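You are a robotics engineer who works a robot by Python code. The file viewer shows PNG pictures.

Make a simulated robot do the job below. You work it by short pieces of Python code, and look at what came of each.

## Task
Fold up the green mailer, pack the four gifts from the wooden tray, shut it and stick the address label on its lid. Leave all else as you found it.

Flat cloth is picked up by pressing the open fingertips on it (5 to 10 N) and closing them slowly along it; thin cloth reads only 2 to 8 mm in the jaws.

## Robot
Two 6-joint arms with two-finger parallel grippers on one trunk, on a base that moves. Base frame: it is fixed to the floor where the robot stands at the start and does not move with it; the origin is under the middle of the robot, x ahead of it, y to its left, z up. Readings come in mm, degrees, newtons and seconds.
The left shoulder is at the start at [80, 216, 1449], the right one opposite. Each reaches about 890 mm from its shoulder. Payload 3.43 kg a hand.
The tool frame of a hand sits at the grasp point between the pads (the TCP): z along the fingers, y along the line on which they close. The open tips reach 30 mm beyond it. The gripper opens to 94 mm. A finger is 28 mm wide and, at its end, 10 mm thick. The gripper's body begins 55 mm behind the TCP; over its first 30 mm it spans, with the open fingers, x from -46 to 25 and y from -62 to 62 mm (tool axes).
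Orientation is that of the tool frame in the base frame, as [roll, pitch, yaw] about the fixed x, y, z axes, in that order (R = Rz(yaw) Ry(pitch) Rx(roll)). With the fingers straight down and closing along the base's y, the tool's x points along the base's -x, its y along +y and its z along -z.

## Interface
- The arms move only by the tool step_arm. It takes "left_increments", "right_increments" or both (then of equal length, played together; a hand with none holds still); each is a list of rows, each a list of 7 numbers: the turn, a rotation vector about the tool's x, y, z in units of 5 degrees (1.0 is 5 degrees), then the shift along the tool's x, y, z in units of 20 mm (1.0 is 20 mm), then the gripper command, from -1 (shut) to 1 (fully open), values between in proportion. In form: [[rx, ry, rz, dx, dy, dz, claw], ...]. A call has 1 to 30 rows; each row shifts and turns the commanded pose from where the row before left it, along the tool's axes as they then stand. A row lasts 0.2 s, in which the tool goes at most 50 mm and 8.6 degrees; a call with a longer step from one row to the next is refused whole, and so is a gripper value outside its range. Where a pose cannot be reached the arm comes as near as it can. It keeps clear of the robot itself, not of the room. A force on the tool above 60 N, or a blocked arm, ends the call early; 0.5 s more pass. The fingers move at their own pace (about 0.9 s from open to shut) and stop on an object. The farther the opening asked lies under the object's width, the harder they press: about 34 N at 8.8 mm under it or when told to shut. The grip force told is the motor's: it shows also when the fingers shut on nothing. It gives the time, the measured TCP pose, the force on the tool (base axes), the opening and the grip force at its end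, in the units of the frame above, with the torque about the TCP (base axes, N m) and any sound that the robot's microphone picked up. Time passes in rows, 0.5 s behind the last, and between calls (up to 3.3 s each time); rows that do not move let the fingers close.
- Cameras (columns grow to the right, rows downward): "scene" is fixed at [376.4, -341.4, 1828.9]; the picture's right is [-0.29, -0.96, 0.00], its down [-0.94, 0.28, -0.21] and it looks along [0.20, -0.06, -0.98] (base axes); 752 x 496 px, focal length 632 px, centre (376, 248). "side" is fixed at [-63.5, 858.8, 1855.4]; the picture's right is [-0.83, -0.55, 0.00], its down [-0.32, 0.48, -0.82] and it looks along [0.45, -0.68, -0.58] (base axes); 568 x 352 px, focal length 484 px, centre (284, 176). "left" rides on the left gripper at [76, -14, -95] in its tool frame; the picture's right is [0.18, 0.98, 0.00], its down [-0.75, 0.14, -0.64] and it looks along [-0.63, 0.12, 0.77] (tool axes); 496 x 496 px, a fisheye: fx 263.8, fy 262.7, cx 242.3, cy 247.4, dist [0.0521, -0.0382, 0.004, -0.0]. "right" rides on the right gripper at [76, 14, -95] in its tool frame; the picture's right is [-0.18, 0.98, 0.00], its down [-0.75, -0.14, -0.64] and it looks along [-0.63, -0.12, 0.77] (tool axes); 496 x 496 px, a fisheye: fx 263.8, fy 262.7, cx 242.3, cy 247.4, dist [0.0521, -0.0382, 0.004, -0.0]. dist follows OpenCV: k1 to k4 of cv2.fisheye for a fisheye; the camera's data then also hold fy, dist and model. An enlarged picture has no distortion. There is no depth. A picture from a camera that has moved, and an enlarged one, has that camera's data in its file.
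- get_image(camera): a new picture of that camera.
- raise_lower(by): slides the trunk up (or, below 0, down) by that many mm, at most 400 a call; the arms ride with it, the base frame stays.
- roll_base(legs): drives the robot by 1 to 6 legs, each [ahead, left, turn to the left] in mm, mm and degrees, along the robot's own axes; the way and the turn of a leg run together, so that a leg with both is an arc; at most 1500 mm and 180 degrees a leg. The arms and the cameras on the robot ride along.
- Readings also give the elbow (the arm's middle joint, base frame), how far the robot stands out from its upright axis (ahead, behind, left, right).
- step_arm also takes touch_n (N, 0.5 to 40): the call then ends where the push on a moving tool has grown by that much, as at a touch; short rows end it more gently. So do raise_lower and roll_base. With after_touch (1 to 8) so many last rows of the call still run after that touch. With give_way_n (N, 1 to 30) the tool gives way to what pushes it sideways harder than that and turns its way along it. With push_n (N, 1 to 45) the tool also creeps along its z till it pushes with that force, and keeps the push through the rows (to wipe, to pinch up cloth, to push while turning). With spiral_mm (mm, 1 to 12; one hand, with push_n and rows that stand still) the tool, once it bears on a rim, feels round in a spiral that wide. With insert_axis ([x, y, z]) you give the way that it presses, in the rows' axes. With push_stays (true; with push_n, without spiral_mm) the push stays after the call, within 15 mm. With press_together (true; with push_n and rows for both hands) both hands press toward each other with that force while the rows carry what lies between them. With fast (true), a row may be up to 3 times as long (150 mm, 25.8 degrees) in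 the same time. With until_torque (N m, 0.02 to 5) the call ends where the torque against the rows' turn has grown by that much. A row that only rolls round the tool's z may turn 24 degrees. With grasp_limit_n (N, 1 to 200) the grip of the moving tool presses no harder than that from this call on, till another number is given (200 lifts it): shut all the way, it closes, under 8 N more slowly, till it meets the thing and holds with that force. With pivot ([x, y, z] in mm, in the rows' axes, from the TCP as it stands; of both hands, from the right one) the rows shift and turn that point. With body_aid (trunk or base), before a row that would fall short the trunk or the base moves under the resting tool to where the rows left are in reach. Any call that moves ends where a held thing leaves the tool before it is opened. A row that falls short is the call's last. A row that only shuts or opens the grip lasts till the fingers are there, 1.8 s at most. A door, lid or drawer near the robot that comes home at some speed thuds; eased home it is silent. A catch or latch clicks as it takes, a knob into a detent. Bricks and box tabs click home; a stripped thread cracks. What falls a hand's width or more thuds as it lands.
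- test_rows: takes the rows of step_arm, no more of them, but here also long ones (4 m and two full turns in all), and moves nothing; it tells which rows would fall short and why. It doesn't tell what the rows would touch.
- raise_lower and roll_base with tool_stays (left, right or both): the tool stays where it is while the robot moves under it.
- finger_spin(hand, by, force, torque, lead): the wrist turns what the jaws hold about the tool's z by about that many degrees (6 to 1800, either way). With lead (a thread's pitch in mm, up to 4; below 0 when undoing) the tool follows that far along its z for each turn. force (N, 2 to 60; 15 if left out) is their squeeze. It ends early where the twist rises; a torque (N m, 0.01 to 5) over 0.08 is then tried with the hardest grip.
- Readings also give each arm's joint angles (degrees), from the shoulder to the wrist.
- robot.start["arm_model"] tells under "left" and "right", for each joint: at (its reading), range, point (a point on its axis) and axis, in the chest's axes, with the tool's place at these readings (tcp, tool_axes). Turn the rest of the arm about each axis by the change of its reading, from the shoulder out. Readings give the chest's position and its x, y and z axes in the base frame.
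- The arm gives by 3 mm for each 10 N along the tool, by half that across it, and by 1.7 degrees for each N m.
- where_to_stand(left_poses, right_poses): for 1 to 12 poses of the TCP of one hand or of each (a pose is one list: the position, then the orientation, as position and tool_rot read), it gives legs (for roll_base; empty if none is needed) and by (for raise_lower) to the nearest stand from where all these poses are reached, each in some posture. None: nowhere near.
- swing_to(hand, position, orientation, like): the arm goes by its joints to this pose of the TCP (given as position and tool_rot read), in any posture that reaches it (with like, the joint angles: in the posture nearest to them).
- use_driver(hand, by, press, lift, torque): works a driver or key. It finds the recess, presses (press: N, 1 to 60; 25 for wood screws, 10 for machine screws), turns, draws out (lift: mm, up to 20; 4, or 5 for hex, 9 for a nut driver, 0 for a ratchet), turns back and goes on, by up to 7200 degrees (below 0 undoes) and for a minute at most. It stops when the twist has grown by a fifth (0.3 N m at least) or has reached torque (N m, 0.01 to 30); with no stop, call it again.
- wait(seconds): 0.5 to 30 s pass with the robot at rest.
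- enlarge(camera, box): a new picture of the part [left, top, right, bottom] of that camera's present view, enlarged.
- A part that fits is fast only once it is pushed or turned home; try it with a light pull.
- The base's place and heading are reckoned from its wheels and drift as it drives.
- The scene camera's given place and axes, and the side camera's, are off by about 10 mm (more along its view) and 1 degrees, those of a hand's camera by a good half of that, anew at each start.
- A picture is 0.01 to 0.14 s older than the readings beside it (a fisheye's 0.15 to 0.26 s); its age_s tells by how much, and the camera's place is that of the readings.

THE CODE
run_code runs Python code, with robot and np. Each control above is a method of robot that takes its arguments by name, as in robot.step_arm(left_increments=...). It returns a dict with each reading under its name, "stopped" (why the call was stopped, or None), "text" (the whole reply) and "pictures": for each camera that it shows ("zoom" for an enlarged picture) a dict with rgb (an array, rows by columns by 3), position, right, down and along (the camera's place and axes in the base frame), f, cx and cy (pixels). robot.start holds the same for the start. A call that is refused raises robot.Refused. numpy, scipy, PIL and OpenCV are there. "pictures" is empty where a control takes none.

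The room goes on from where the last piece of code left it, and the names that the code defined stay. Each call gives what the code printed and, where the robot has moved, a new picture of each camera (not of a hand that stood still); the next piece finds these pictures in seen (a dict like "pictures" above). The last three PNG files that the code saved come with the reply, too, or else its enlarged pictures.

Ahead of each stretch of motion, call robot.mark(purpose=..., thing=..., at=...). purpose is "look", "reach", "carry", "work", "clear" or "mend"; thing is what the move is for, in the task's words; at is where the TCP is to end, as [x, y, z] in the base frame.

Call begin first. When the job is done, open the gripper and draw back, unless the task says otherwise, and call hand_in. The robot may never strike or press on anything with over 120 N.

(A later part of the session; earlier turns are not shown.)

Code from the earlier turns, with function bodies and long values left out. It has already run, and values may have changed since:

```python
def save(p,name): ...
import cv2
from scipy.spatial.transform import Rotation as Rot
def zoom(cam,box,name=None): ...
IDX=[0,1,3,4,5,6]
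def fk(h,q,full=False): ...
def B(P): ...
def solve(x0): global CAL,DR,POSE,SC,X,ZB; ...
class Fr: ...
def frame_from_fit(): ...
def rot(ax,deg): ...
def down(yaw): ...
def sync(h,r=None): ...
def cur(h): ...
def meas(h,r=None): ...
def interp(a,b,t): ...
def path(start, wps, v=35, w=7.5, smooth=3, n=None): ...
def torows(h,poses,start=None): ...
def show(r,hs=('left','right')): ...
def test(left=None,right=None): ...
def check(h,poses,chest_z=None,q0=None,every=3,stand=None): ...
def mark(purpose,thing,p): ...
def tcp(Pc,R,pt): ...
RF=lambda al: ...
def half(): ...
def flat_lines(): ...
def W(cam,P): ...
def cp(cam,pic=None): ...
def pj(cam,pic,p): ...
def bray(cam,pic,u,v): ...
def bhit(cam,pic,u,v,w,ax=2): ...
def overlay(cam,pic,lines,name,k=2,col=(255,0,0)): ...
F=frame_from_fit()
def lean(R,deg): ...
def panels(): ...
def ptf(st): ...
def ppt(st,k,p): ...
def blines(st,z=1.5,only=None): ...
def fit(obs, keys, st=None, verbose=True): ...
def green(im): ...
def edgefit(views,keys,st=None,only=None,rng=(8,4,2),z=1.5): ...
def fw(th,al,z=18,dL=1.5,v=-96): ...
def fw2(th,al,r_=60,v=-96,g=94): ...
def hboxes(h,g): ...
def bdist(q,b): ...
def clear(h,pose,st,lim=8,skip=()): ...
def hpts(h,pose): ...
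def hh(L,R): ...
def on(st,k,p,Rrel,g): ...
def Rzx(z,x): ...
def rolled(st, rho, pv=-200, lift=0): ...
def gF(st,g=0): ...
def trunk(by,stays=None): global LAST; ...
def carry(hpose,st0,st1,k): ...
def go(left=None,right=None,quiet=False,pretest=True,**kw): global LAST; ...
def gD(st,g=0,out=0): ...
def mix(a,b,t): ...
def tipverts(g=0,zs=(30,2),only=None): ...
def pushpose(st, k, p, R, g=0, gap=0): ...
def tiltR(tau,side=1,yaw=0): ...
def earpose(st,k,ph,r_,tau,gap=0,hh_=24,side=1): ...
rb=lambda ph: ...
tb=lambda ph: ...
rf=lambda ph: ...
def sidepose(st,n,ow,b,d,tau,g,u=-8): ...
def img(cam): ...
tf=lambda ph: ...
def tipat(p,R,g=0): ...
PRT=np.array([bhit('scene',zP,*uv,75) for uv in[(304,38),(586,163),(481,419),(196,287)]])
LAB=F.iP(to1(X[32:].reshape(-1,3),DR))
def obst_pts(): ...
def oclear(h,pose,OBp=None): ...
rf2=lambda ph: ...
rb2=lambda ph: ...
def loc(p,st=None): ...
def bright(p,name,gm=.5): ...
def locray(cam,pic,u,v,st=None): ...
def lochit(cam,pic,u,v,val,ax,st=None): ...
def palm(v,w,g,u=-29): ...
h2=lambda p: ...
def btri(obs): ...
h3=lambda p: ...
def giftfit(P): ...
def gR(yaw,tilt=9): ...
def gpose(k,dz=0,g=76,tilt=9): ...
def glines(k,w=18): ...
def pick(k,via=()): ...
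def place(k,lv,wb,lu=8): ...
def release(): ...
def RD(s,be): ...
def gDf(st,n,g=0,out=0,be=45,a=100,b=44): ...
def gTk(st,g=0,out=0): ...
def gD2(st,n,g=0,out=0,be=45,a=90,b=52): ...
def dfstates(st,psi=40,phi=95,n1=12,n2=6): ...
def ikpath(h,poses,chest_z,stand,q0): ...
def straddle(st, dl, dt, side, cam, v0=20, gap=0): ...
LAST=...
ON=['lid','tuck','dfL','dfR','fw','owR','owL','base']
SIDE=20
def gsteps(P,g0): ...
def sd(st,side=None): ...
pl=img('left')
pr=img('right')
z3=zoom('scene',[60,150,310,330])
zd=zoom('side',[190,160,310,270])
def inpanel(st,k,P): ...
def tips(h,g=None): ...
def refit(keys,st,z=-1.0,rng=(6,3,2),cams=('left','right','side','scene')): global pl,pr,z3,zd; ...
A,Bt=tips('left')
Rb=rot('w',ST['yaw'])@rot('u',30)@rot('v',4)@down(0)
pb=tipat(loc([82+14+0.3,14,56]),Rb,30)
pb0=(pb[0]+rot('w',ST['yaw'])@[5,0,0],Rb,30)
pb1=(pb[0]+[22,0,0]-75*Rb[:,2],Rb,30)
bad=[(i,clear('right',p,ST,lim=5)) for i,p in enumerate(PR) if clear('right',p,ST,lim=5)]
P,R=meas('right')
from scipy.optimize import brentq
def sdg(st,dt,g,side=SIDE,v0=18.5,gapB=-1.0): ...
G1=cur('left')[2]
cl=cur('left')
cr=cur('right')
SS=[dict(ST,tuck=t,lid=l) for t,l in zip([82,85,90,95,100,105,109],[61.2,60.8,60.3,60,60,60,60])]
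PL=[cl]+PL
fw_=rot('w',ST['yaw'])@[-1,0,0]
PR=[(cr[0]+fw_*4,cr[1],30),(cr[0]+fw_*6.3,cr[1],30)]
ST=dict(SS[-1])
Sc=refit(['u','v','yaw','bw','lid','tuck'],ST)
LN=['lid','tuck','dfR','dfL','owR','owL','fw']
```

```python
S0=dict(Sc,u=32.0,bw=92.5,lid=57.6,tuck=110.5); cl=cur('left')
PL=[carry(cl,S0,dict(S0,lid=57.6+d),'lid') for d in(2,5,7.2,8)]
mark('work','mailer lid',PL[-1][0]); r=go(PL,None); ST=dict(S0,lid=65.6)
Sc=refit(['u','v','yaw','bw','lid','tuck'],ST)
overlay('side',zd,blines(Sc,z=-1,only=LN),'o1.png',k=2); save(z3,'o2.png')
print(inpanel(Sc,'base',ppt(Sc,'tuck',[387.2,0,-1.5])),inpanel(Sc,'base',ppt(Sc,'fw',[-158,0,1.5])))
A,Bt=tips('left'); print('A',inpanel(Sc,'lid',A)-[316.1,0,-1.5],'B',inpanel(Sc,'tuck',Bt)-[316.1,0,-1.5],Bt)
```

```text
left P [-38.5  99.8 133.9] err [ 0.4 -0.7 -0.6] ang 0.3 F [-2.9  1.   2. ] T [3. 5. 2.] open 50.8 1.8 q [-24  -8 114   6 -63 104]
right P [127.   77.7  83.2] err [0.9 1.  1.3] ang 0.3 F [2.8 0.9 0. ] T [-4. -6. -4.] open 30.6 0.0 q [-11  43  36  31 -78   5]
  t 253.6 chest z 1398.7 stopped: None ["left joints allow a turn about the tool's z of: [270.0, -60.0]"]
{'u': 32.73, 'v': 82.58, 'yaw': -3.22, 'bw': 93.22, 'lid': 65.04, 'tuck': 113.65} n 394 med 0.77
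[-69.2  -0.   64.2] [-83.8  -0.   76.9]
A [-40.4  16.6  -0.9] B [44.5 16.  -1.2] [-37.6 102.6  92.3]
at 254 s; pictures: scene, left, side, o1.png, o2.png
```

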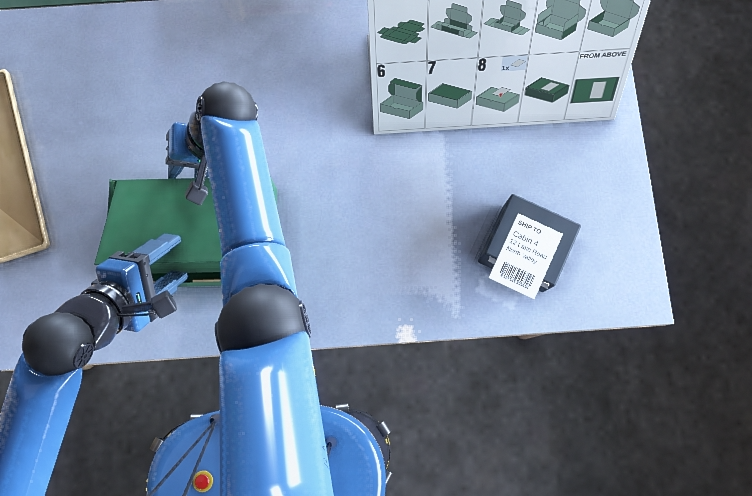

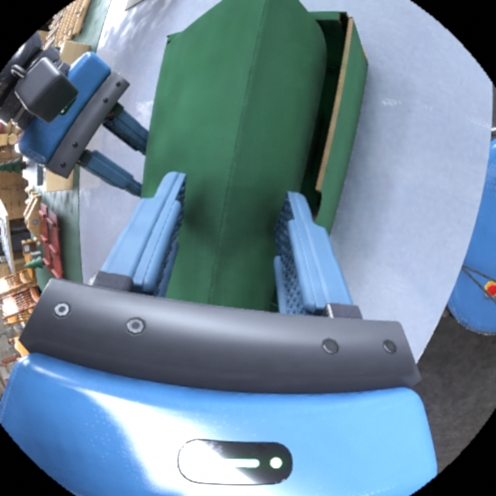

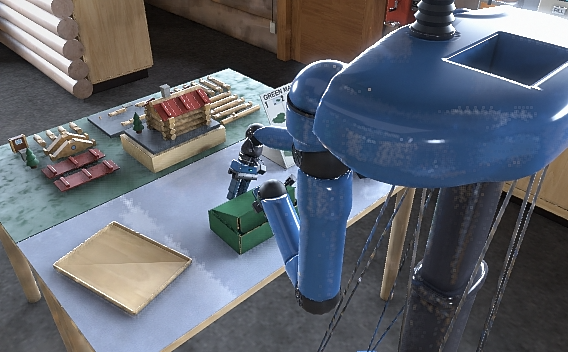

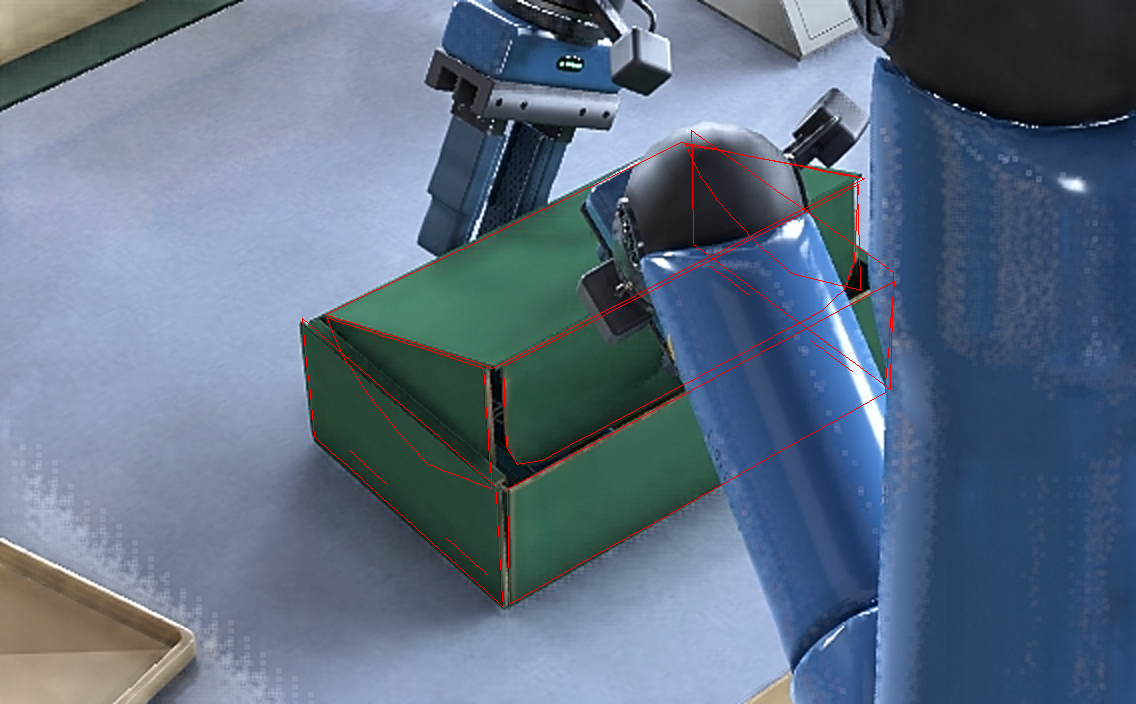

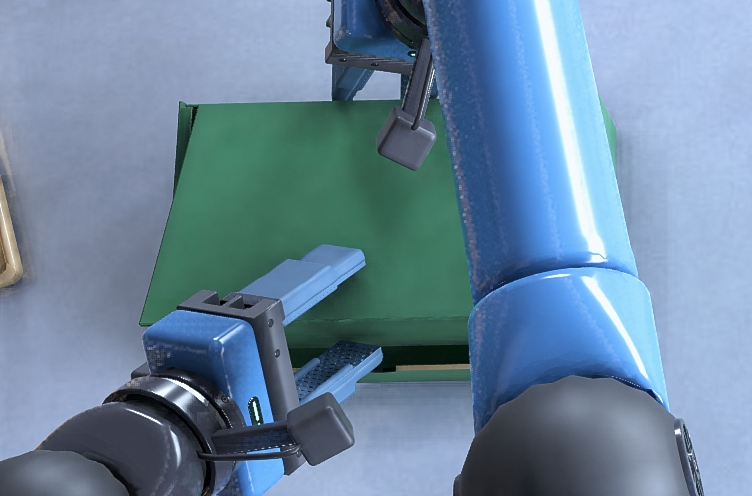

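```python
S0=dict(Sc,bw=92.7,lid=65.5,u=32.3); cl=cur('left'); cr=cur('right')
A0=min([cl[0]+cl[1]@np.array([x,s*G1/2,30]) for x in(-14,14) for s in(1,-1) if (cl[1]@np.array([0,s,0]))[0]>0],key=lambda p:p[2])
vv=rot('w',S0['yaw'])[:,1]
yy=cl[1][:,1]*np.sign(cl[1][0,1]); p0=np.degrees(np.arcsin(yy[2])); print('pitch',p0,A0)
def ph4(psi,p):
    S=dict(S0,lid=psi-(S0['bw']-90)); A=carry((A0,cl[1],0),S0,S,'lid')[0]; Rr=rot(vv,p0-p)
    return (A+Rr@(cl[0]-A0),Rr@cl[1],G1),S
sch=[(68.8,p0-3),(70.3,p0-10),(72.5,p0-17),(75,p0-24),(78,p0-31),(81,p0-38),(84,-2),(86.5,-6),(88,-7)]
PL=[ph4(*s)[0] for s in sch]
up=[(cr[0]+[5,0,0]-6*cr[1][:,2],cr[1],30),(cr[0]+[12,0,0]-28*cr[1][:,2],cr[1],30),(cr[0]+[16,-10,0]-55*cr[1][:,2],cr[1],30),(cr[0]+[12,-38,0]-72*cr[1][:,2],cr[1],30),(cr[0]+[0,-72,0]-78*cr[1][:,2],cr[1],30),(cr[0]+[-8,-92,0]-80*cr[1][:,2],cr[1],30)]
PR=[cr]*3+up
for s,p,q in zip(sch,PL,PR): print(np.round(s),np.round(p[0]),clear('left',p,dict(ph4(*s)[1],tuck=100),lim=8,skip=[('lid','f'),('tuck','f')]),hh(p,q))
test(PL,PR)
```

```text
pitch 38.98162020544372 [  1.6 101.7 124.8]
[69. 36.] [-39. 100. 135.] [] 48
[70. 29.] [-38. 100. 137.] [] 46
[72. 22.] [-38. 100. 138.] [] 45
[75. 15.] [-36. 100. 137.] [] 53
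[78.  8.] [-35. 100. 135.] [] 63
[81.  1.] [-32. 100. 132.] [] 60
[84 -2] [-31. 100. 127.] [] 64
[86. -6.] [-29. 100. 124.] [] 86
[88 -7] [-29. 100. 121.] [] 104
9 rows; every row is in reach
at 254 s; pictures: scene, side
```

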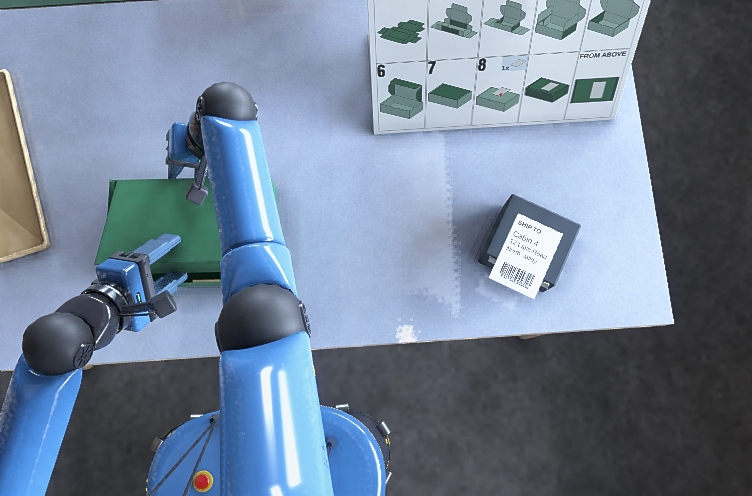

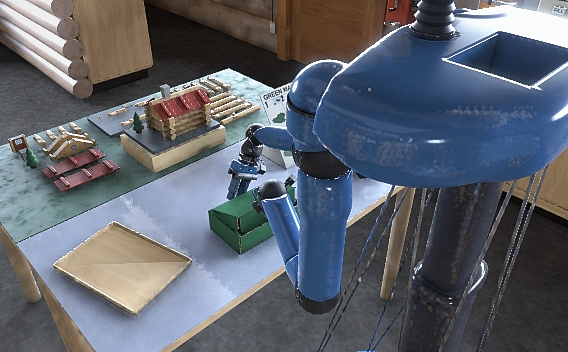

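```python
mark('work','mailer lid',PL[-1][0]-[0,0,6]); r=go(PL,PR)
Sc=refit(['u','v','yaw','bw','lid'],dict(S0,lid=85.3,tuck=92),cams=('side','scene','right'))
save(z3,'o2.png'); save(zd,'o1.png'); print(tips('left'))
```

```text
left P [-28.7 100.  121. ] err [0.2 0.2 0.1] ang 0.4 F [0.5 0.1 2.3] T [ -4. -12.  -6.] open 50.6 0.2 q [ -17   15   91   21 -106  112]
right P [120.9 -54.5 149.8] err [-1.3  0.9 -1.2] ang 0.2 F [-0.2 -0.6 -1.3] T [3. 3. 3.] open 30.6 0.1 q [   2   36   61   30 -100    3]
  t 255.9 chest z 1398.7 stopped: None ["left joints allow a turn about the tool's z of: [280.0, -60.0]", "right joints allow a turn about the tool's z of: [170.0, -170.0]"]
{'u': 32.29, 'v': 82.36, 'yaw': -2.49, 'bw': 92.3, 'lid': 84.42} n 447 med 0.65
[array([ -7.3, 102.5,  85.4]), array([-57.5, 104.4,  91.2])]
at 256 s; pictures: scene, right, left, side, o2.png, o1.png
```

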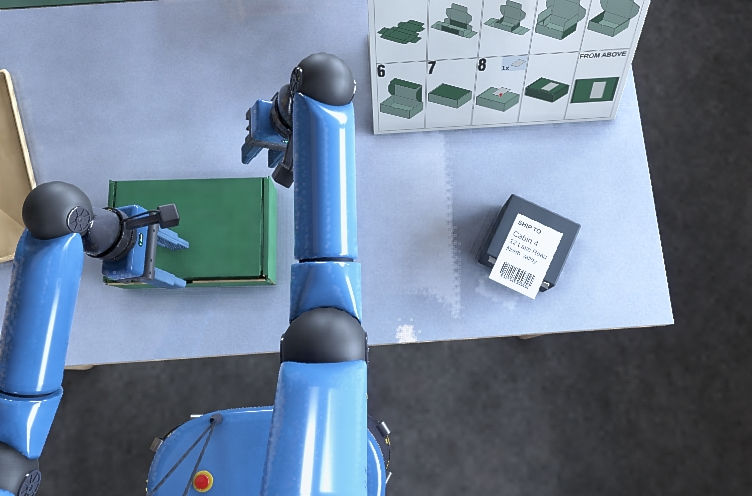

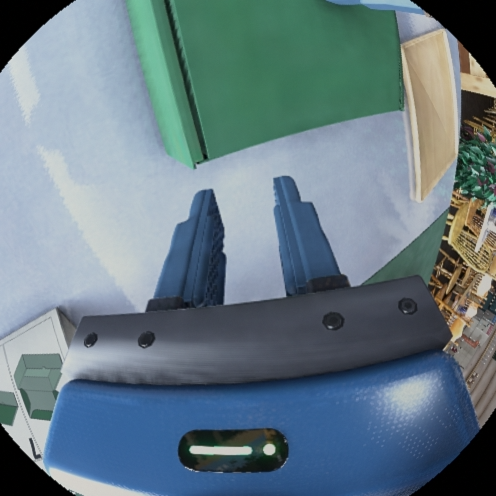

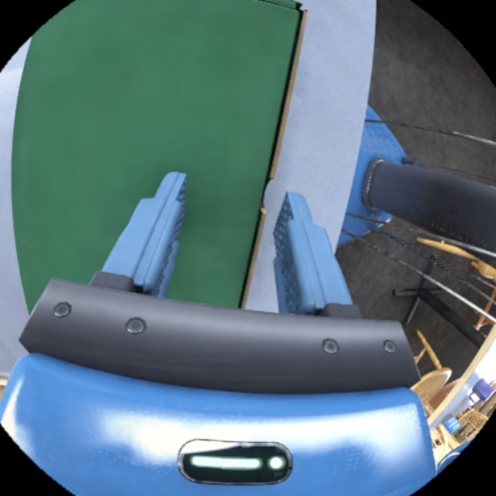

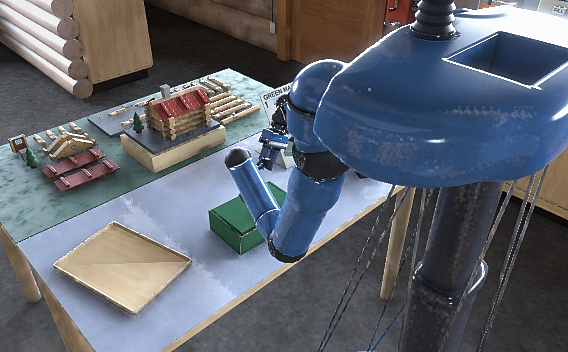

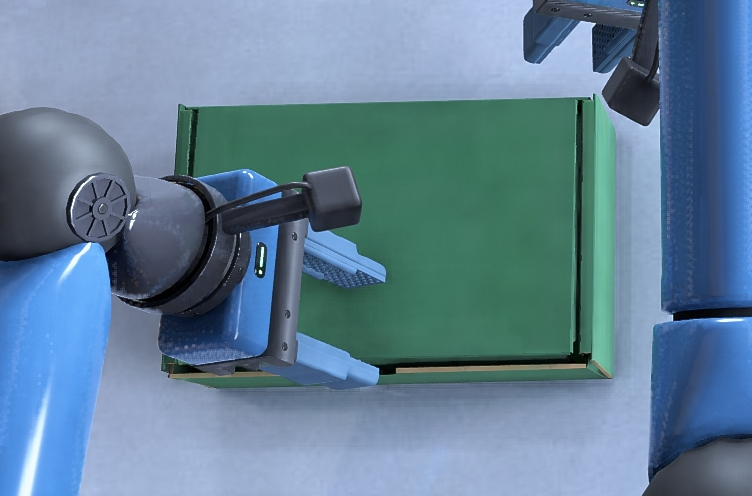

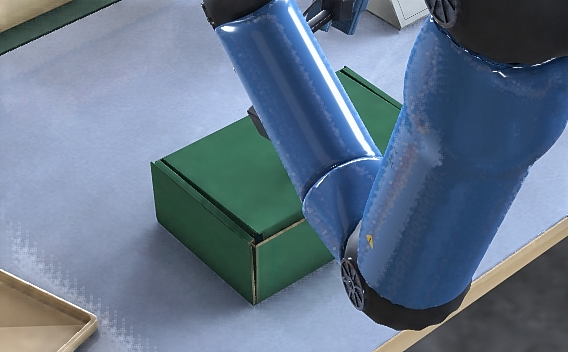

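```python
cl=cur('left')
r=go([(cl[0]-[0,0,d],cl[1],G1) for d in(3.5,6.5,9,11,13,14.5)],None,touch_n=6)
print(tips('left'))
Sc=refit(['u','v','yaw','bw','lid'],dict(Sc,lid=89,tuck=88),cams=('side','scene','right'))
save(z3,'o2.png'); save(zd,'o1.png')
```

```text
left P [-29.7  99.8 112.7] err [0. 0. 0.] ang 0.0 F [-0.6  0.5  1.5] T [-2. -8. -1.] open 50.3 0.1 q [ -17   15   90   21 -105  112]
right P [120.9 -54.7 149.6] err [-1.3  0.7 -1.4] ang 0.1 F [-0.1 -0.8  0.8] T [-2. -1. -2.] open 30.6 0.1 q [   2   36   61   30 -100    3]
  t 257.2 chest z 1398.7 stopped: stopped in row 4 (left hand): the force on the tool changed by as much as was asked; the commanded pose now lies on the row's line, as far along as the tool got ["left joints allow a turn about the tool's z of: [280.0, -60.0]", "stopped in row 4 (left hand): the force on the tool changed by as much as was asked; the commanded pose now lies on the row's line, as far along as the tool got"]
[array([ -8.4, 102.3,  77.1]), array([-58.3, 104.3,  82.9])]
{'u': 32.25, 'v': 82.23, 'yaw': -2.53, 'bw': 92.02, 'lid': 85.81} n 441 med 0.46
at 257 s; pictures: scene, left, side, o2.png, o1.png
```

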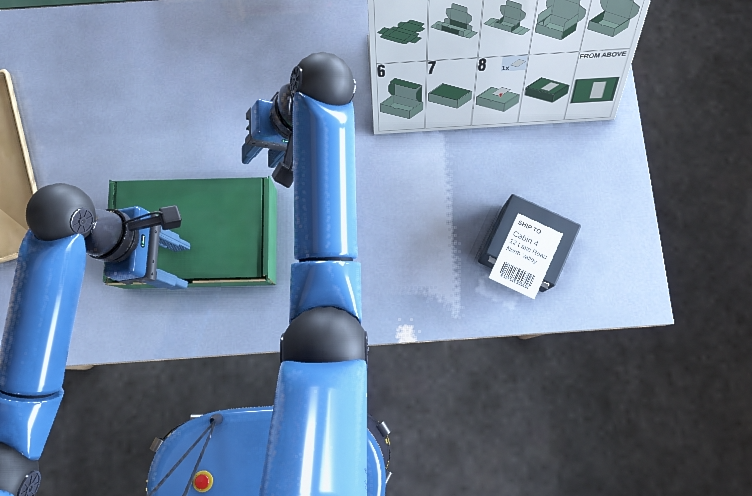

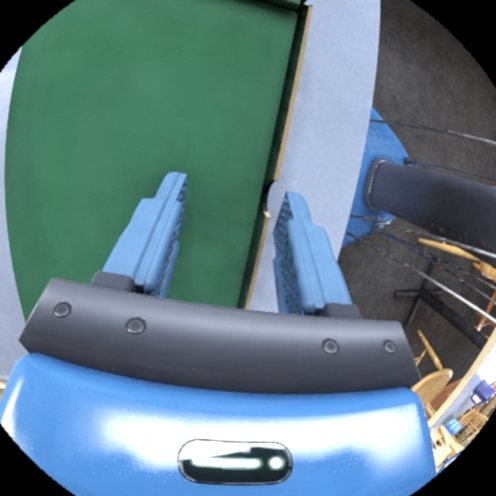

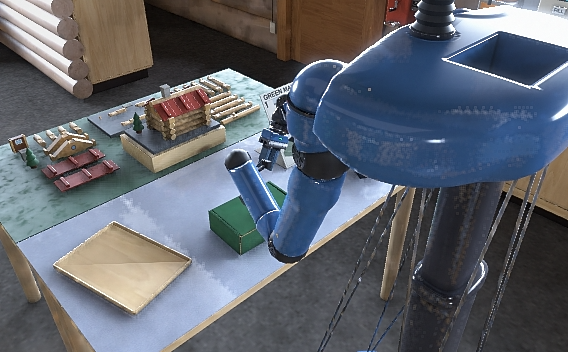

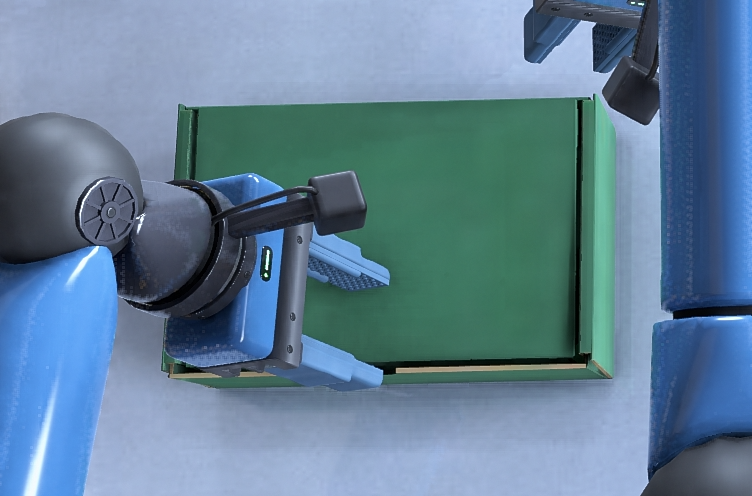

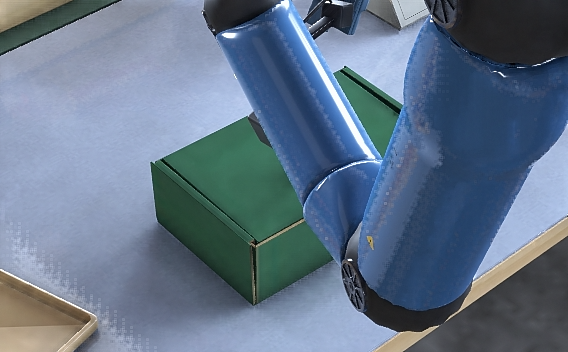

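```python
zc=zoom('scene',[562,66,630,112],'z1.png'); zl_=zoom('scene',[460,185,600,310],'z2.png'); zs=zoom('side',[335,130,415,195],'z3.png')
print(zc['rgb'].shape,zl_['rgb'].shape,zs['rgb'].shape,LAB,PRT)
```

```text
(496, 752, 3) (496, 752, 3) (352, 568, 3) [[  18.9 -434.7   77.7]
 [ -18.9 -500.6   77.5]
 [ -79.3 -378.4   76.5]
 [-117.4 -444.1   76.7]] [[  51.6 -430.4   75. ]
 [  -4.9 -531.3   75. ]
 [ -99.5 -479.2   75. ]
 [ -42.4 -379.    75. ]]
at 257 s; pictures: z1.png, z2.png, z3.png
```

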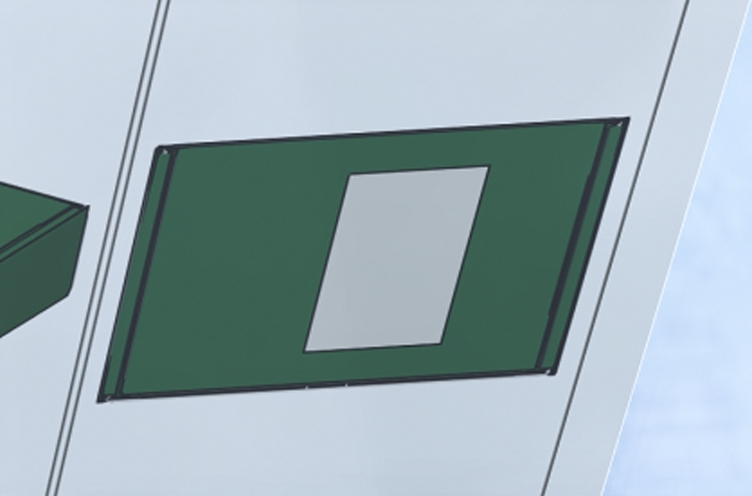

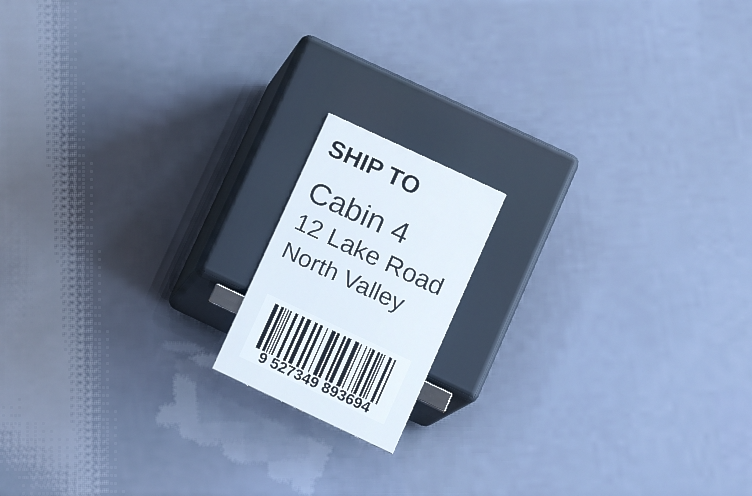

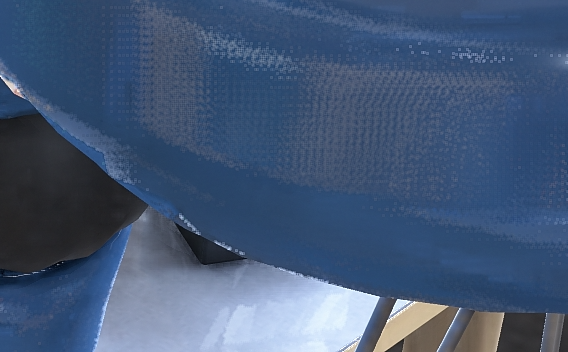

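```python
Hh=cv2.getPerspectiveTransform(np.float32([(157,146),(629,118),(555,375),(98,402)]),np.float32([(82.6,126.5),(82.6,-126.5),(-82.6,-126.5),(-82.6,126.5)]))
q=cv2.perspectiveTransform(np.float32([[(350,174),(489,166),(441,343),(304,352)]]),Hh)[0]; print(q.round(1),q.mean(0))
ST.update(Sc); ST.update(bw=92.2,lid=89,tuck=87)
LB=np.array([bhit('scene',zl_,*p,77.) for p in[(329,113),(506,194),(213,368),(392,453)]]); print(LB.round(1),np.linalg.norm(LB[0]-LB[2]),np.linalg.norm(LB[0]-LB[1]))
ne=(LB[2]+LB[3])/2; ax=(LB[0]+LB[1])/2-ne; ax/=np.linalg.norm(ax); print(ne,np.degrees(np.arctan2(ax[1],ax[0])))
def RL(yaw,pitch,cam=-1): return rot('w',yaw)@rot('v',pitch)@Rzx([1,0,0],[0,cam,0])
yl=np.degrees(np.arctan2(ax[1],ax[0]))
for cam in(-1,1):
    Rp=RL(yl,0,cam); pre=tipat(ne-35*ax,Rp,30); grip=tipat(ne+19*ax,Rp,0); Rq=RL(ST['yaw'],10,cam); plc=tipat(loc([-56+19,-16,92]),Rq,0)
    P=[pre,grip]+[interp((grip[0]+[-10,0,50],Rp,0),(plc[0]+[0,0,40],Rq,0),t) for t in np.linspace(0,1,6)]+[plc]
    for q0 in([45,-20,90,40,40,-100*cam],[45,-20,90,40,40,100*cam]):
        Q,E,Wr=ikpath('right',P,1398.7,(0,0),q0); print(cam,E.round(),'\n',np.round(Q[[0,1,4,6,-1]]),np.round(Wr[[0,-1]].reshape(2,6)))
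```

```text
[[ 57.5  17.5]
 [ 57.3 -57.4]
 [-56.6 -57.5]
 [-57.2  17.9]] [  0.3 -19.9]
[[  19.  -435.1   77. ]
 [ -18.5 -500.6   77. ]
 [ -79.4 -378.6   77. ]
 [-117.  -443.7   77. ]] 113.52505242402819 75.45855060371889
[ -98.2 -411.2   77. ] -29.924151564741894
-1 [ 0.  0.  0.  0. 20. 48. 16.  9. 24.] 
 [[ 56. -21.  85. 132. -36. 132.]
 [ 50. -14.  80. 138. -30. 128.]
 [ 17. -29. 105. 164. -10. 105.]
 [-36. -20. 105. 102.  43. 172.]
 [-46. -10.  93. 105.  47. 172.]] [[-485.  -53.  247. -332. -276.   77.]
 [-448. -148.  235. -230.   74.  161.]]
-1 [ 0.  0.  0.  0.  0.  0.  7. 17.  1.] 
 [[  56.  -21.   85.  -48.   36.  -48.]
 [  50.  -14.   80.  -42.   30.  -52.]
 [   7.  -29.  104.   49.   16. -137.]
 [ -37.  -19.  100.   89.   44. -172.]
 [ -47.   -8.   86.   92.   49. -172.]] [[-485.  -53.  247. -332. -276.   77.]
 [-443. -143.  235. -237.   78.  131.]]
1 [ 0.  0.  0.  0. 20. 48.  0.  0.  0.] 
 [[ 56. -21.  85. 132. -36. -48.]
 [ 50. -14.  80. 138. -30. -52.]
 [ 17. -29. 105. 164. -10. -75.]
 [-37. -19. 101.  93.  44.   3.]
 [-47.  -9.  87.  93.  49.   7.]] [[-485.  -53.  247. -332. -277.   77.]
 [-443. -143.  235. -237.   78.  133.]]
1 [0. 0. 0. 0. 0. 0. 0. 0. 0.] 
 [[ 56. -21.  85. -48.  36. 132.]
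 [ 50. -14.  80. -42.  30. 128.]
 [  7. -29. 104.  49.  16.  43.]
 [-37. -19. 101.  93.  44.   3.]
 [-47.  -9.  87.  93.  49.   7.]] [[-485.  -53.  247. -332. -277.   77.]
 [-443. -143.  235. -237.   78.  133.]]
at 257 s; pictures: none, as the robot has not moved
```

```python
Rp=RL(yl,4,1); pre=tipat(ne-50*ax+[0,0,22],Rp,30)
Q,E,Wr=ikpath('right',[pre],1398.7,(0,0),[56,-21,85,-48,36,132]); q1=Q[0]; q0=np.array(LAST['right_joint angles'])[IDX]; print(q1.round(),E)
cp_=np.array(LAST['chest position'],float); cM=np.array(LAST['chest axes']).T
def fkF(h,q,g=30):
    P,R=fk(h,q); return (F.iP(cp_+cM@P),F.iR(cM@R),g)
for t in np.linspace(0,1,11):
    p=fkF('right',q0+(q1-q0)*t); print(round(t,1),p[0].round(),p[1][:,2].round(2),clear('right',p,ST,lim=25),oclear('right',p),hh(cur('left'),p))
```

```text
[ 58. -26.  96. -64.  31. 148.] [0.]
0.0 [122. -54. 152.] [-0.1  0.5 -0.9] [] 309 104
0.1 [ 131. -137.  100.] [ 0.2  0.3 -0.9] [] 235 135
0.2 [ 124. -225.   63.] [ 0.3  0.1 -0.9] ['table/f- 24'] 151 184
0.3 [  99. -309.   42.] [ 0.5 -0.1 -0.9] ['table/f+ 16', 'table/f- 2', 'table/F- 24'] 72 241
0.4 [  61. -379.   35.] [ 0.5 -0.3 -0.8] ['table/f+ 14', 'table/f- -6', 'table/F- 13'] 6 280
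0.5 [  16. -431.   41.] [ 0.6 -0.5 -0.6] ['table/f- 0', 'table/F- 14'] -21 302
0.6 [ -31. -460.   55.] [ 0.6 -0.6 -0.5] ['table/f- 15', 'table/F- 24'] -23 325
0.7 [ -75. -467.   71.] [ 0.7 -0.7 -0.3] [] -6 349
0.8 [-113. -452.   86.] [ 0.7 -0.7 -0.2] [] 3 362
0.9 [-143. -419.   97.] [ 0.8 -0.6 -0.1] [] 6 348
1.0 [-167. -371.  101.] [ 0.9 -0.5 -0.1] [] 51 334
at 257 s; pictures: none, as the robot has not moved
```

```python
from scipy.interpolate import PchipInterpolator
def jpath(h,Qs,g,v=42,w=7.8):
    Qs=np.array(Qs,float); s=np.r_[0,np.cumsum(np.abs(np.diff(Qs,axis=0)).max(1))]; f=PchipInterpolator(s,Qs,axis=0)
    ss=np.linspace(0,s[-1],400); P=[fkF(h,f(x),g) for x in ss]
    d=[max(np.linalg.norm(b[0]-a[0])/v,np.degrees(Rot.from_matrix(a[1].T@b[1]).magnitude())/w) for a,b in zip(P,P[1:])]; T=np.r_[0,np.cumsum(d)]
    N=int(np.ceil(T[-1]+1.5)); sp=np.r_[.35,.8,np.ones(N-4),.75,.3]; tt=np.cumsum(sp)/sp.sum()*T[-1]
    xs=np.interp(tt,T,ss); return [fkF(h,f(x),g) for x in xs],f(xs)
Qs=[q0,[26,5,106,14,-72,42],[48,-25,122,-4,-25,78],[55,-31,116,-14,0,94],[58,-29,103,-38,22,121],q1]
PR,QQ=jpath('right',Qs,30)
cr=cur('right'); e0=cr[0]-fkF('right',q0)[0]; PR=[(p[0]+e0*(1-(i+1)/len(PR)),p[1],30) for i,p in enumerate(PR)]
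for p,q in list(zip(PR,QQ))[::2]: print(p[0].round(),p[1][:,2].round(2),q.round(),clear('right',p,ST,lim=25),oclear('right',p))
print(len(PR)); test(None,PR)
```

```text
[123. -65. 151.] [-0.   0.5 -0.9] [  3.  35.  63.  30. -99.   4.] [] 299
[ 125. -114.  151.] [ 0.2  0.4 -0.9] [  8.  30.  73.  27. -95.  11.] [] 262
[ 118. -167.  155.] [ 0.3  0.3 -0.9] [ 12.  23.  83.  24. -91.  19.] [] 222
[ 102. -219.  161.] [ 0.5  0.2 -0.8] [ 17.  17.  92.  21. -85.  27.] [] 181
[  76. -269.  167.] [ 0.6  0.1 -0.8] [ 22.  11. 100.  17. -79.  35.] [] 144
[  39. -316.  166.] [ 0.7 -0.1 -0.8] [ 26.   4. 107.  14. -71.  43.] [] 94
[  -8. -357.  162.] [ 0.7 -0.2 -0.7] [ 32.  -3. 112.  10. -62.  51.] [] 54
[ -64. -391.  166.] [ 0.7 -0.4 -0.6] [ 37. -11. 116.   6. -51.  60.] [] 48
[-123. -415.  177.] [ 0.7 -0.6 -0.5] [ 43. -19. 120.   1. -39.  69.] [] 62
[-177. -431.  195.] [ 0.6 -0.7 -0.3] [ 49. -26. 122.  -5. -23.  79.] [] 93
[-224. -428.  187.] [ 0.6 -0.8 -0.1] [ 55. -31. 115. -15.   1.  95.] [] 116
[-202. -401.  143.] [ 0.7 -0.7  0. ] [ 58. -29. 102. -40.  23. 123.] [] 75
[-172. -374.  108.] [ 0.8 -0.5 -0.1] [ 58. -26.  97. -60.  31. 144.] [] 54
26
26 rows; right hand would fall short: row 17, 18, 19, 20, 21, 22, 23, 24 (row 17: the arm would meet the robot's body; short by 30.0 mm and 8.0 degrees; no clear posture reaches the last pose from here; it does with the base 0.0 mm ahead and 100.0 to the left; it does with the tool turned by [1.0, -1.0, 30.0] degrees about the base axes; with body_aid the robot looks for a place from which the rows are in reach)
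at 257 s; pictures: scene, side
```

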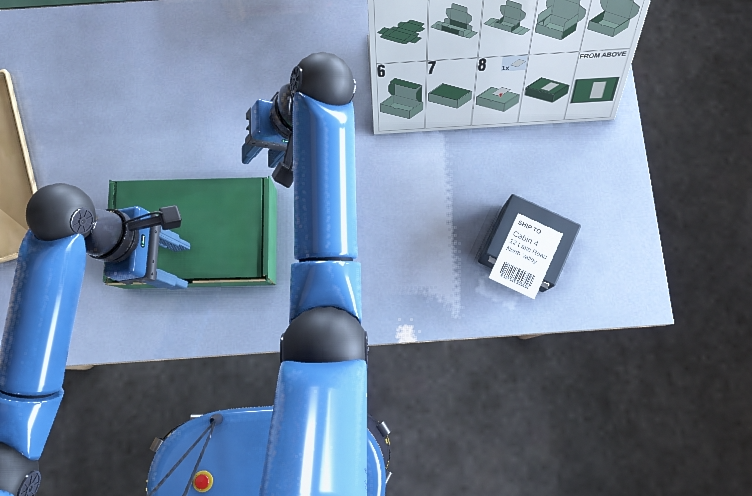

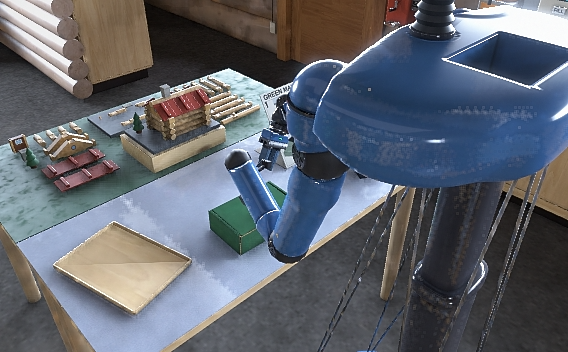

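```python
DV=-150
Rp=RL(yl,2,-1); pre=tipat(ne-38*ax+[0,0,4],Rp,30); Rg=RL(yl,0,-1); grip=tipat(ne+19*ax,Rg,0); Rq=RL(ST['yaw'],10,-1); plc=tipat(loc([-56+19,-20,92]),Rq,0)
P=[pre,grip]+[interp((grip[0]+[-10,0,40],Rg,0),(plc[0]+[0,0,25],Rq,0),t) for t in np.linspace(0,1,5)]+[plc]
Q,E,Wr=ikpath('right',P,1398.7,(0,DV),[0,-30,100,-130,-40,45]); print(E.round()); print(np.c_[Q.round(),Wr.reshape(len(P),6).round()])
# the same poses shifted into the present stand, to let the robot test them against its body
shv=np.array([0,-DV,0.]); sh=lambda p:(p[0]+shv,p[1],30)
cr=cur('right'); e=sh(pre)
PR=path(cr,[(np.array([20,-150,165.]),Rzx([.55,-.12,-.82],[-.8,-.35,-.45]),30),(np.array([-100,-215,130.]),Rzx([.8,-.45,-.38],[-.55,-.7,-.3]),30),e],v=40,w=7.8)
print(len(PR),[(i,clear('right',p,ST,lim=20)) for i,p in enumerate(PR) if clear('right',p,ST,lim=20)],min(oclear('right',p) for p in PR)); check('right',PR,every=3)
test(None,PR); test(None,PR[::2]+[sh(p) for p in P])
```

```text
[0. 0. 0. 0. 0. 0. 0. 0.]
[[  -3.  -33.   94. -124.  -41.   43. -595. -290.  274. -335. -275.   89.]
 [   9.  -25.   88. -140.  -34.   55. -548. -263.  254. -285. -303.   77.]
 [   9.  -29.   98. -134.  -29.   48. -575. -257.  265. -295. -303.  117.]
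 [ -27.  -26.   99. -101.  -51.   20. -546. -338.  258. -285. -208.  127.]
 [ -47.  -17.   95.  -91.  -62.   11. -480. -332.  242. -272. -113.  137.]
 [ -56.   -5.   86.  -86.  -65.    6. -427. -275.  235. -256.  -19.  148.]
 [ -61.   10.   70.  -84.  -63.    6. -384. -195.  248. -237.   74.  158.]
 [ -61.   11.   64.  -86.  -62.   12. -380. -186.  251. -237.   74.  133.]]
19 [] 135
0 [118. -60. 152.] q [   3.   35.   64.   29. -100.    2.] e 0 elbow [-196. -142.  322.] wrist [ 123. -156.  332.]
3 [ 82. -93. 157.] q [   1.   22.   89.   14. -100.   -4.] e 0 elbow [-264. -135.  275.] wrist [  46. -142.  352.]
6 [  41. -130.  162.] q [ -0.   7. 108.  -1. -90. -15.] e 0 elbow [-348. -130.  244.] wrist [ -45. -128.  348.]
9 [ -10. -166.  156.] q [ -2.  -8. 119. -16. -71. -22.] e 0 elbow [-448. -132.  235.] wrist [-138. -118.  309.]
12 [ -73. -200.  138.] q [ -4. -24. 119. -39. -47. -16.] e 0 elbow [-547. -139.  254.] wrist [-229. -116.  242.]
15 [-126. -221.  108.] q [ -5. -32. 107. -89. -35.  19.] e 0 elbow [-594. -145.  273.] wrist [-298. -119.  154.]
18 [-157. -227.   82.] q [  -3.  -33.   94. -124.  -41.   43.] e 0 elbow [-595. -140.  274.] wrist [-335. -125.   89.]
19 rows; every row is in reach
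18 rows; right hand would fall short: row 17, 18 (row 17: the arm would meet the robot's body; short by 71.0 mm and 4.0 degrees; no clear posture reaches the last pose from here; it does with the base 0.0 mm ahead and 100.0 to the left; it does with the tool turned by [2.0, -1.0, 15.0] degrees about the base axes; with body_aid the robot looks for a place from which the rows are in reach)
at 257 s; pictures: scene, side
```

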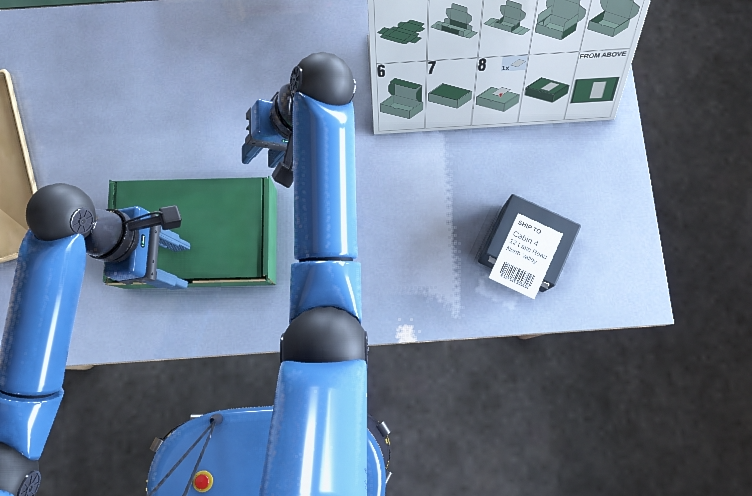

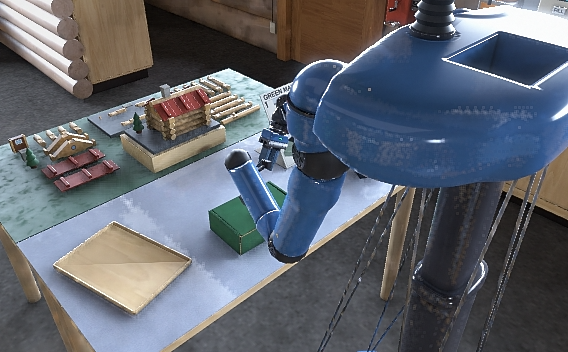

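```python
Rv=rot('w',ST['yaw'])@Rzx([0,0,-1],[0,-1,0]); Lw=tipat(loc([35,-20,135]),Rv,50); Lp=tipat(loc([35,-20,79]),Rv,50)
for d in([0,-150],[-50,-150],[-80,-150],[-60,-125],[-90,-120]):
    dv=np.array([d[0],d[1],0.]); sh=lambda p:(p[0]-dv,p[1],p[2])
    PRt=PR[::2]+[sh(p) for p in P]; PLt=[interp(cur('left'),sh(Lw),t) for t in np.linspace(0,1,len(PRt)-1)]+[sh(Lp)]
    Q,E,Wr=ikpath('right',P,1398.7,d,[0,-30,100,-130,-40,45]); print(d,'q5',Q[:,3].round()); test(PLt,PRt)
```

```text
[0, -150] q5 [-124. -140. -134. -101.  -91.  -86.  -84.  -86.]
18 rows; right hand would fall short: row 17, 18 (row 17: the arm would meet the robot's body; short by 70.0 mm and 4.0 degrees; no clear posture reaches the last pose from here; it does with the base 0.0 mm ahead and 100.0 to the left; it does with the tool turned by [2.0, -1.0, 15.0] degrees about the base axes; with body_aid the robot looks for a place from which the rows are in reach)
[-50, -150] q5 [-121. -134. -126. -102.  -92.  -87.  -86.  -89.]
18 rows; every row is in reach
[-80, -150] q5 [-120. -132. -123. -102.  -93.  -88.  -87.  -92.]
18 rows; every row is in reach
[-60, -125] q5 [-132. -143. -135. -106.  -93.  -87.  -85.  -89.]
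18 rows; every row is in reach
[-90, -120] q5 [-130. -142. -132. -106.  -94.  -88.  -87.  -91.]
18 rows; every row is in reach
at 257 s; pictures: scene, side
```

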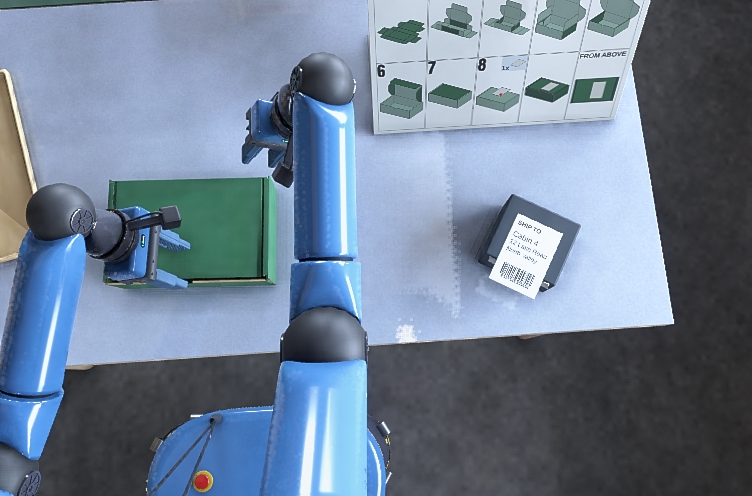

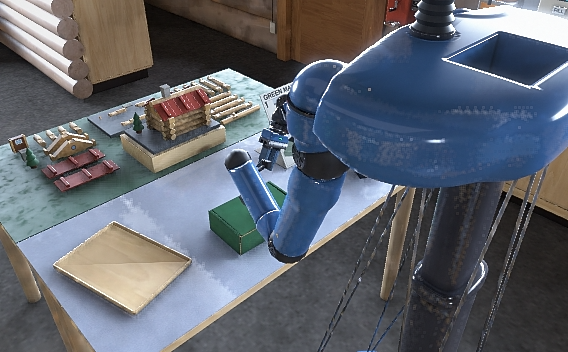

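```python
dv=np.array([-60,-125,0.]); e=(pre[0]-dv,pre[1],30)
cr=cur('right'); cl=cur('left')
PR=path(cr,[(np.array([45,-160,160.]),Rzx([.55,-.12,-.82],[-.8,-.35,-.45]),30),(np.array([-50,-230,125.]),Rzx([.8,-.45,-.38],[-.55,-.7,-.3]),30),e],v=40,w=7.8)
Lw=tipat(loc([38,-20,135]),Rv,G1)
PL=path(cl,[(cl[0]+[2,0,28],cl[1],G1,14),Lw],v=18,w=4)
print(len(PL),len(PR),[(i,clear('right',p,ST,lim=20)) for i,p in enumerate(PR) if clear('right',p,ST,lim=20)],min(oclear('right',p) for p in PR+[interp(e,pre,t) for t in np.linspace(0,1,8)]),min(hh(PL[min(i,len(PL)-1)],p) for i,p in enumerate(PR)))
mark('reach','address label',pre[0]); r=go(PL,PR)
if not r.get('short'):
    r=robot.roll_base(legs=[[-60,-125,0]],tool_stays='left'); LAST=r; sync('left'); sync('right'); show(r); print(r['robot x, y, heading'],F.iP(r['chest position']))
```

```text
10 19 [] 40 70
left P [ 71.9  60.3 163.8] err [ 2.6 -0.2 -1.2] ang 0.3 F [ 0.2 -1.5  0.8] T [-1.  1.  0.] open 50.6 0.1 q [ -25   35   69    0 -105  113]
right P [ -95.4 -252.9   81.2] err [ 1.8 -0.6 -0.8] ang 0.3 F [-0.5  1.   0.3] T [2. 0. 1.] open 30.6 0.1 q [   6  -24   90 -131  -32   47]
  t 261.5 chest z 1398.7 stopped: None ["left joints allow a turn about the tool's z of: [280.0, -60.0]", "right joints allow a turn about the tool's z of: [120.0, -220.0]"]
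left P [ 71.   59.2 163.9] err [0. 0. 0.] ang 0.0 F [-0.4 -0.4  0. ] T [ 2. -2. -1.] open 50.6 0.1 q [ -11   39   63    0 -102   99]
right P [-156.4 -378.3   81.7] err [0. 0. 0.] ang 0.0 F [-0.3 -0.4  0.2] T [-5. -0.  0.] open 30.6 0.0 q [   6  -24   90 -131  -32   47]
  t 264.9 chest z 1398.2 stopped: None []
[72.1, -108.6, -12.7] [-571.3  -45.2  598.2]
at 265 s; pictures: scene, right, left, side
```

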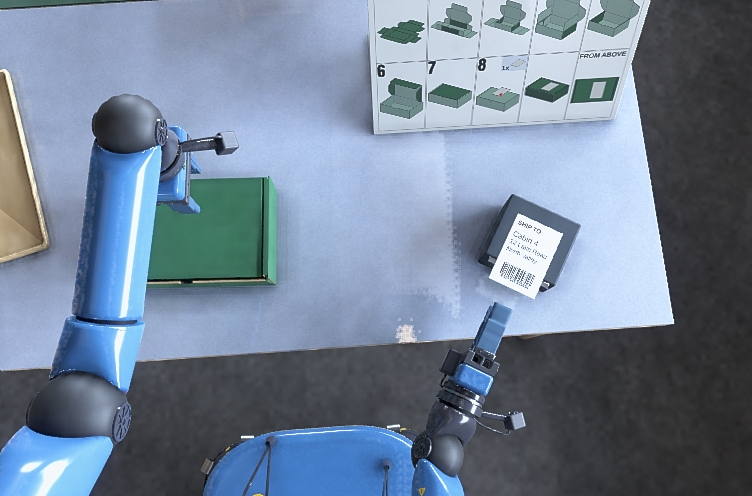

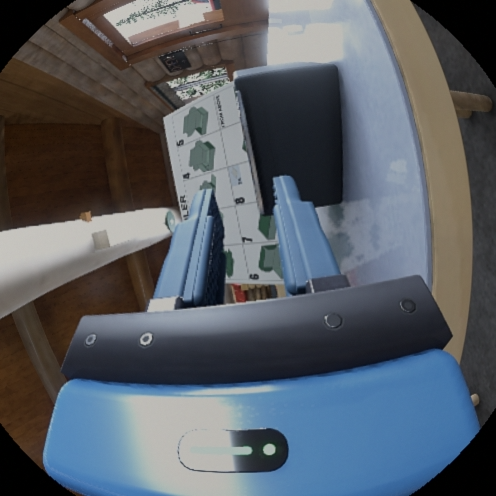

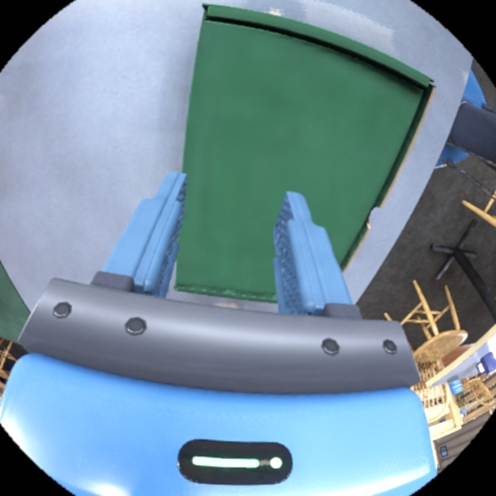

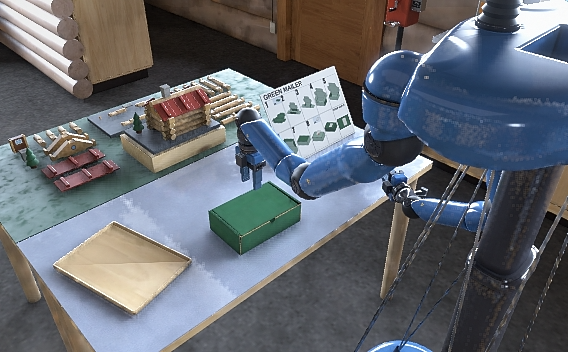

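```python
zr=zoom('right',[190,50,350,230]); bright(zr,'z1.png',.6)
zl_=zoom('scene',[450,220,570,360]); 
ov=[np.array([LB[0],LB[1],LB[3],LB[2],LB[0]])]
overlay('right',dict(zr,rgb=(255*(zr['rgb']/255.)**.6).astype('uint8')),ov,'z2.png',k=2)
P,R=meas('right'); fb=[np.array([P+R@np.array([x,y,z]) for x,z in[(-14,0),(-14,30),(14,30),(14,0)]]) for y in(-25.3,25.3)]
overlay('scene',zl_,fb+ov,'z3.png',k=1)
```

```text
at 265 s; pictures: z1.png, z2.png, z3.png
```

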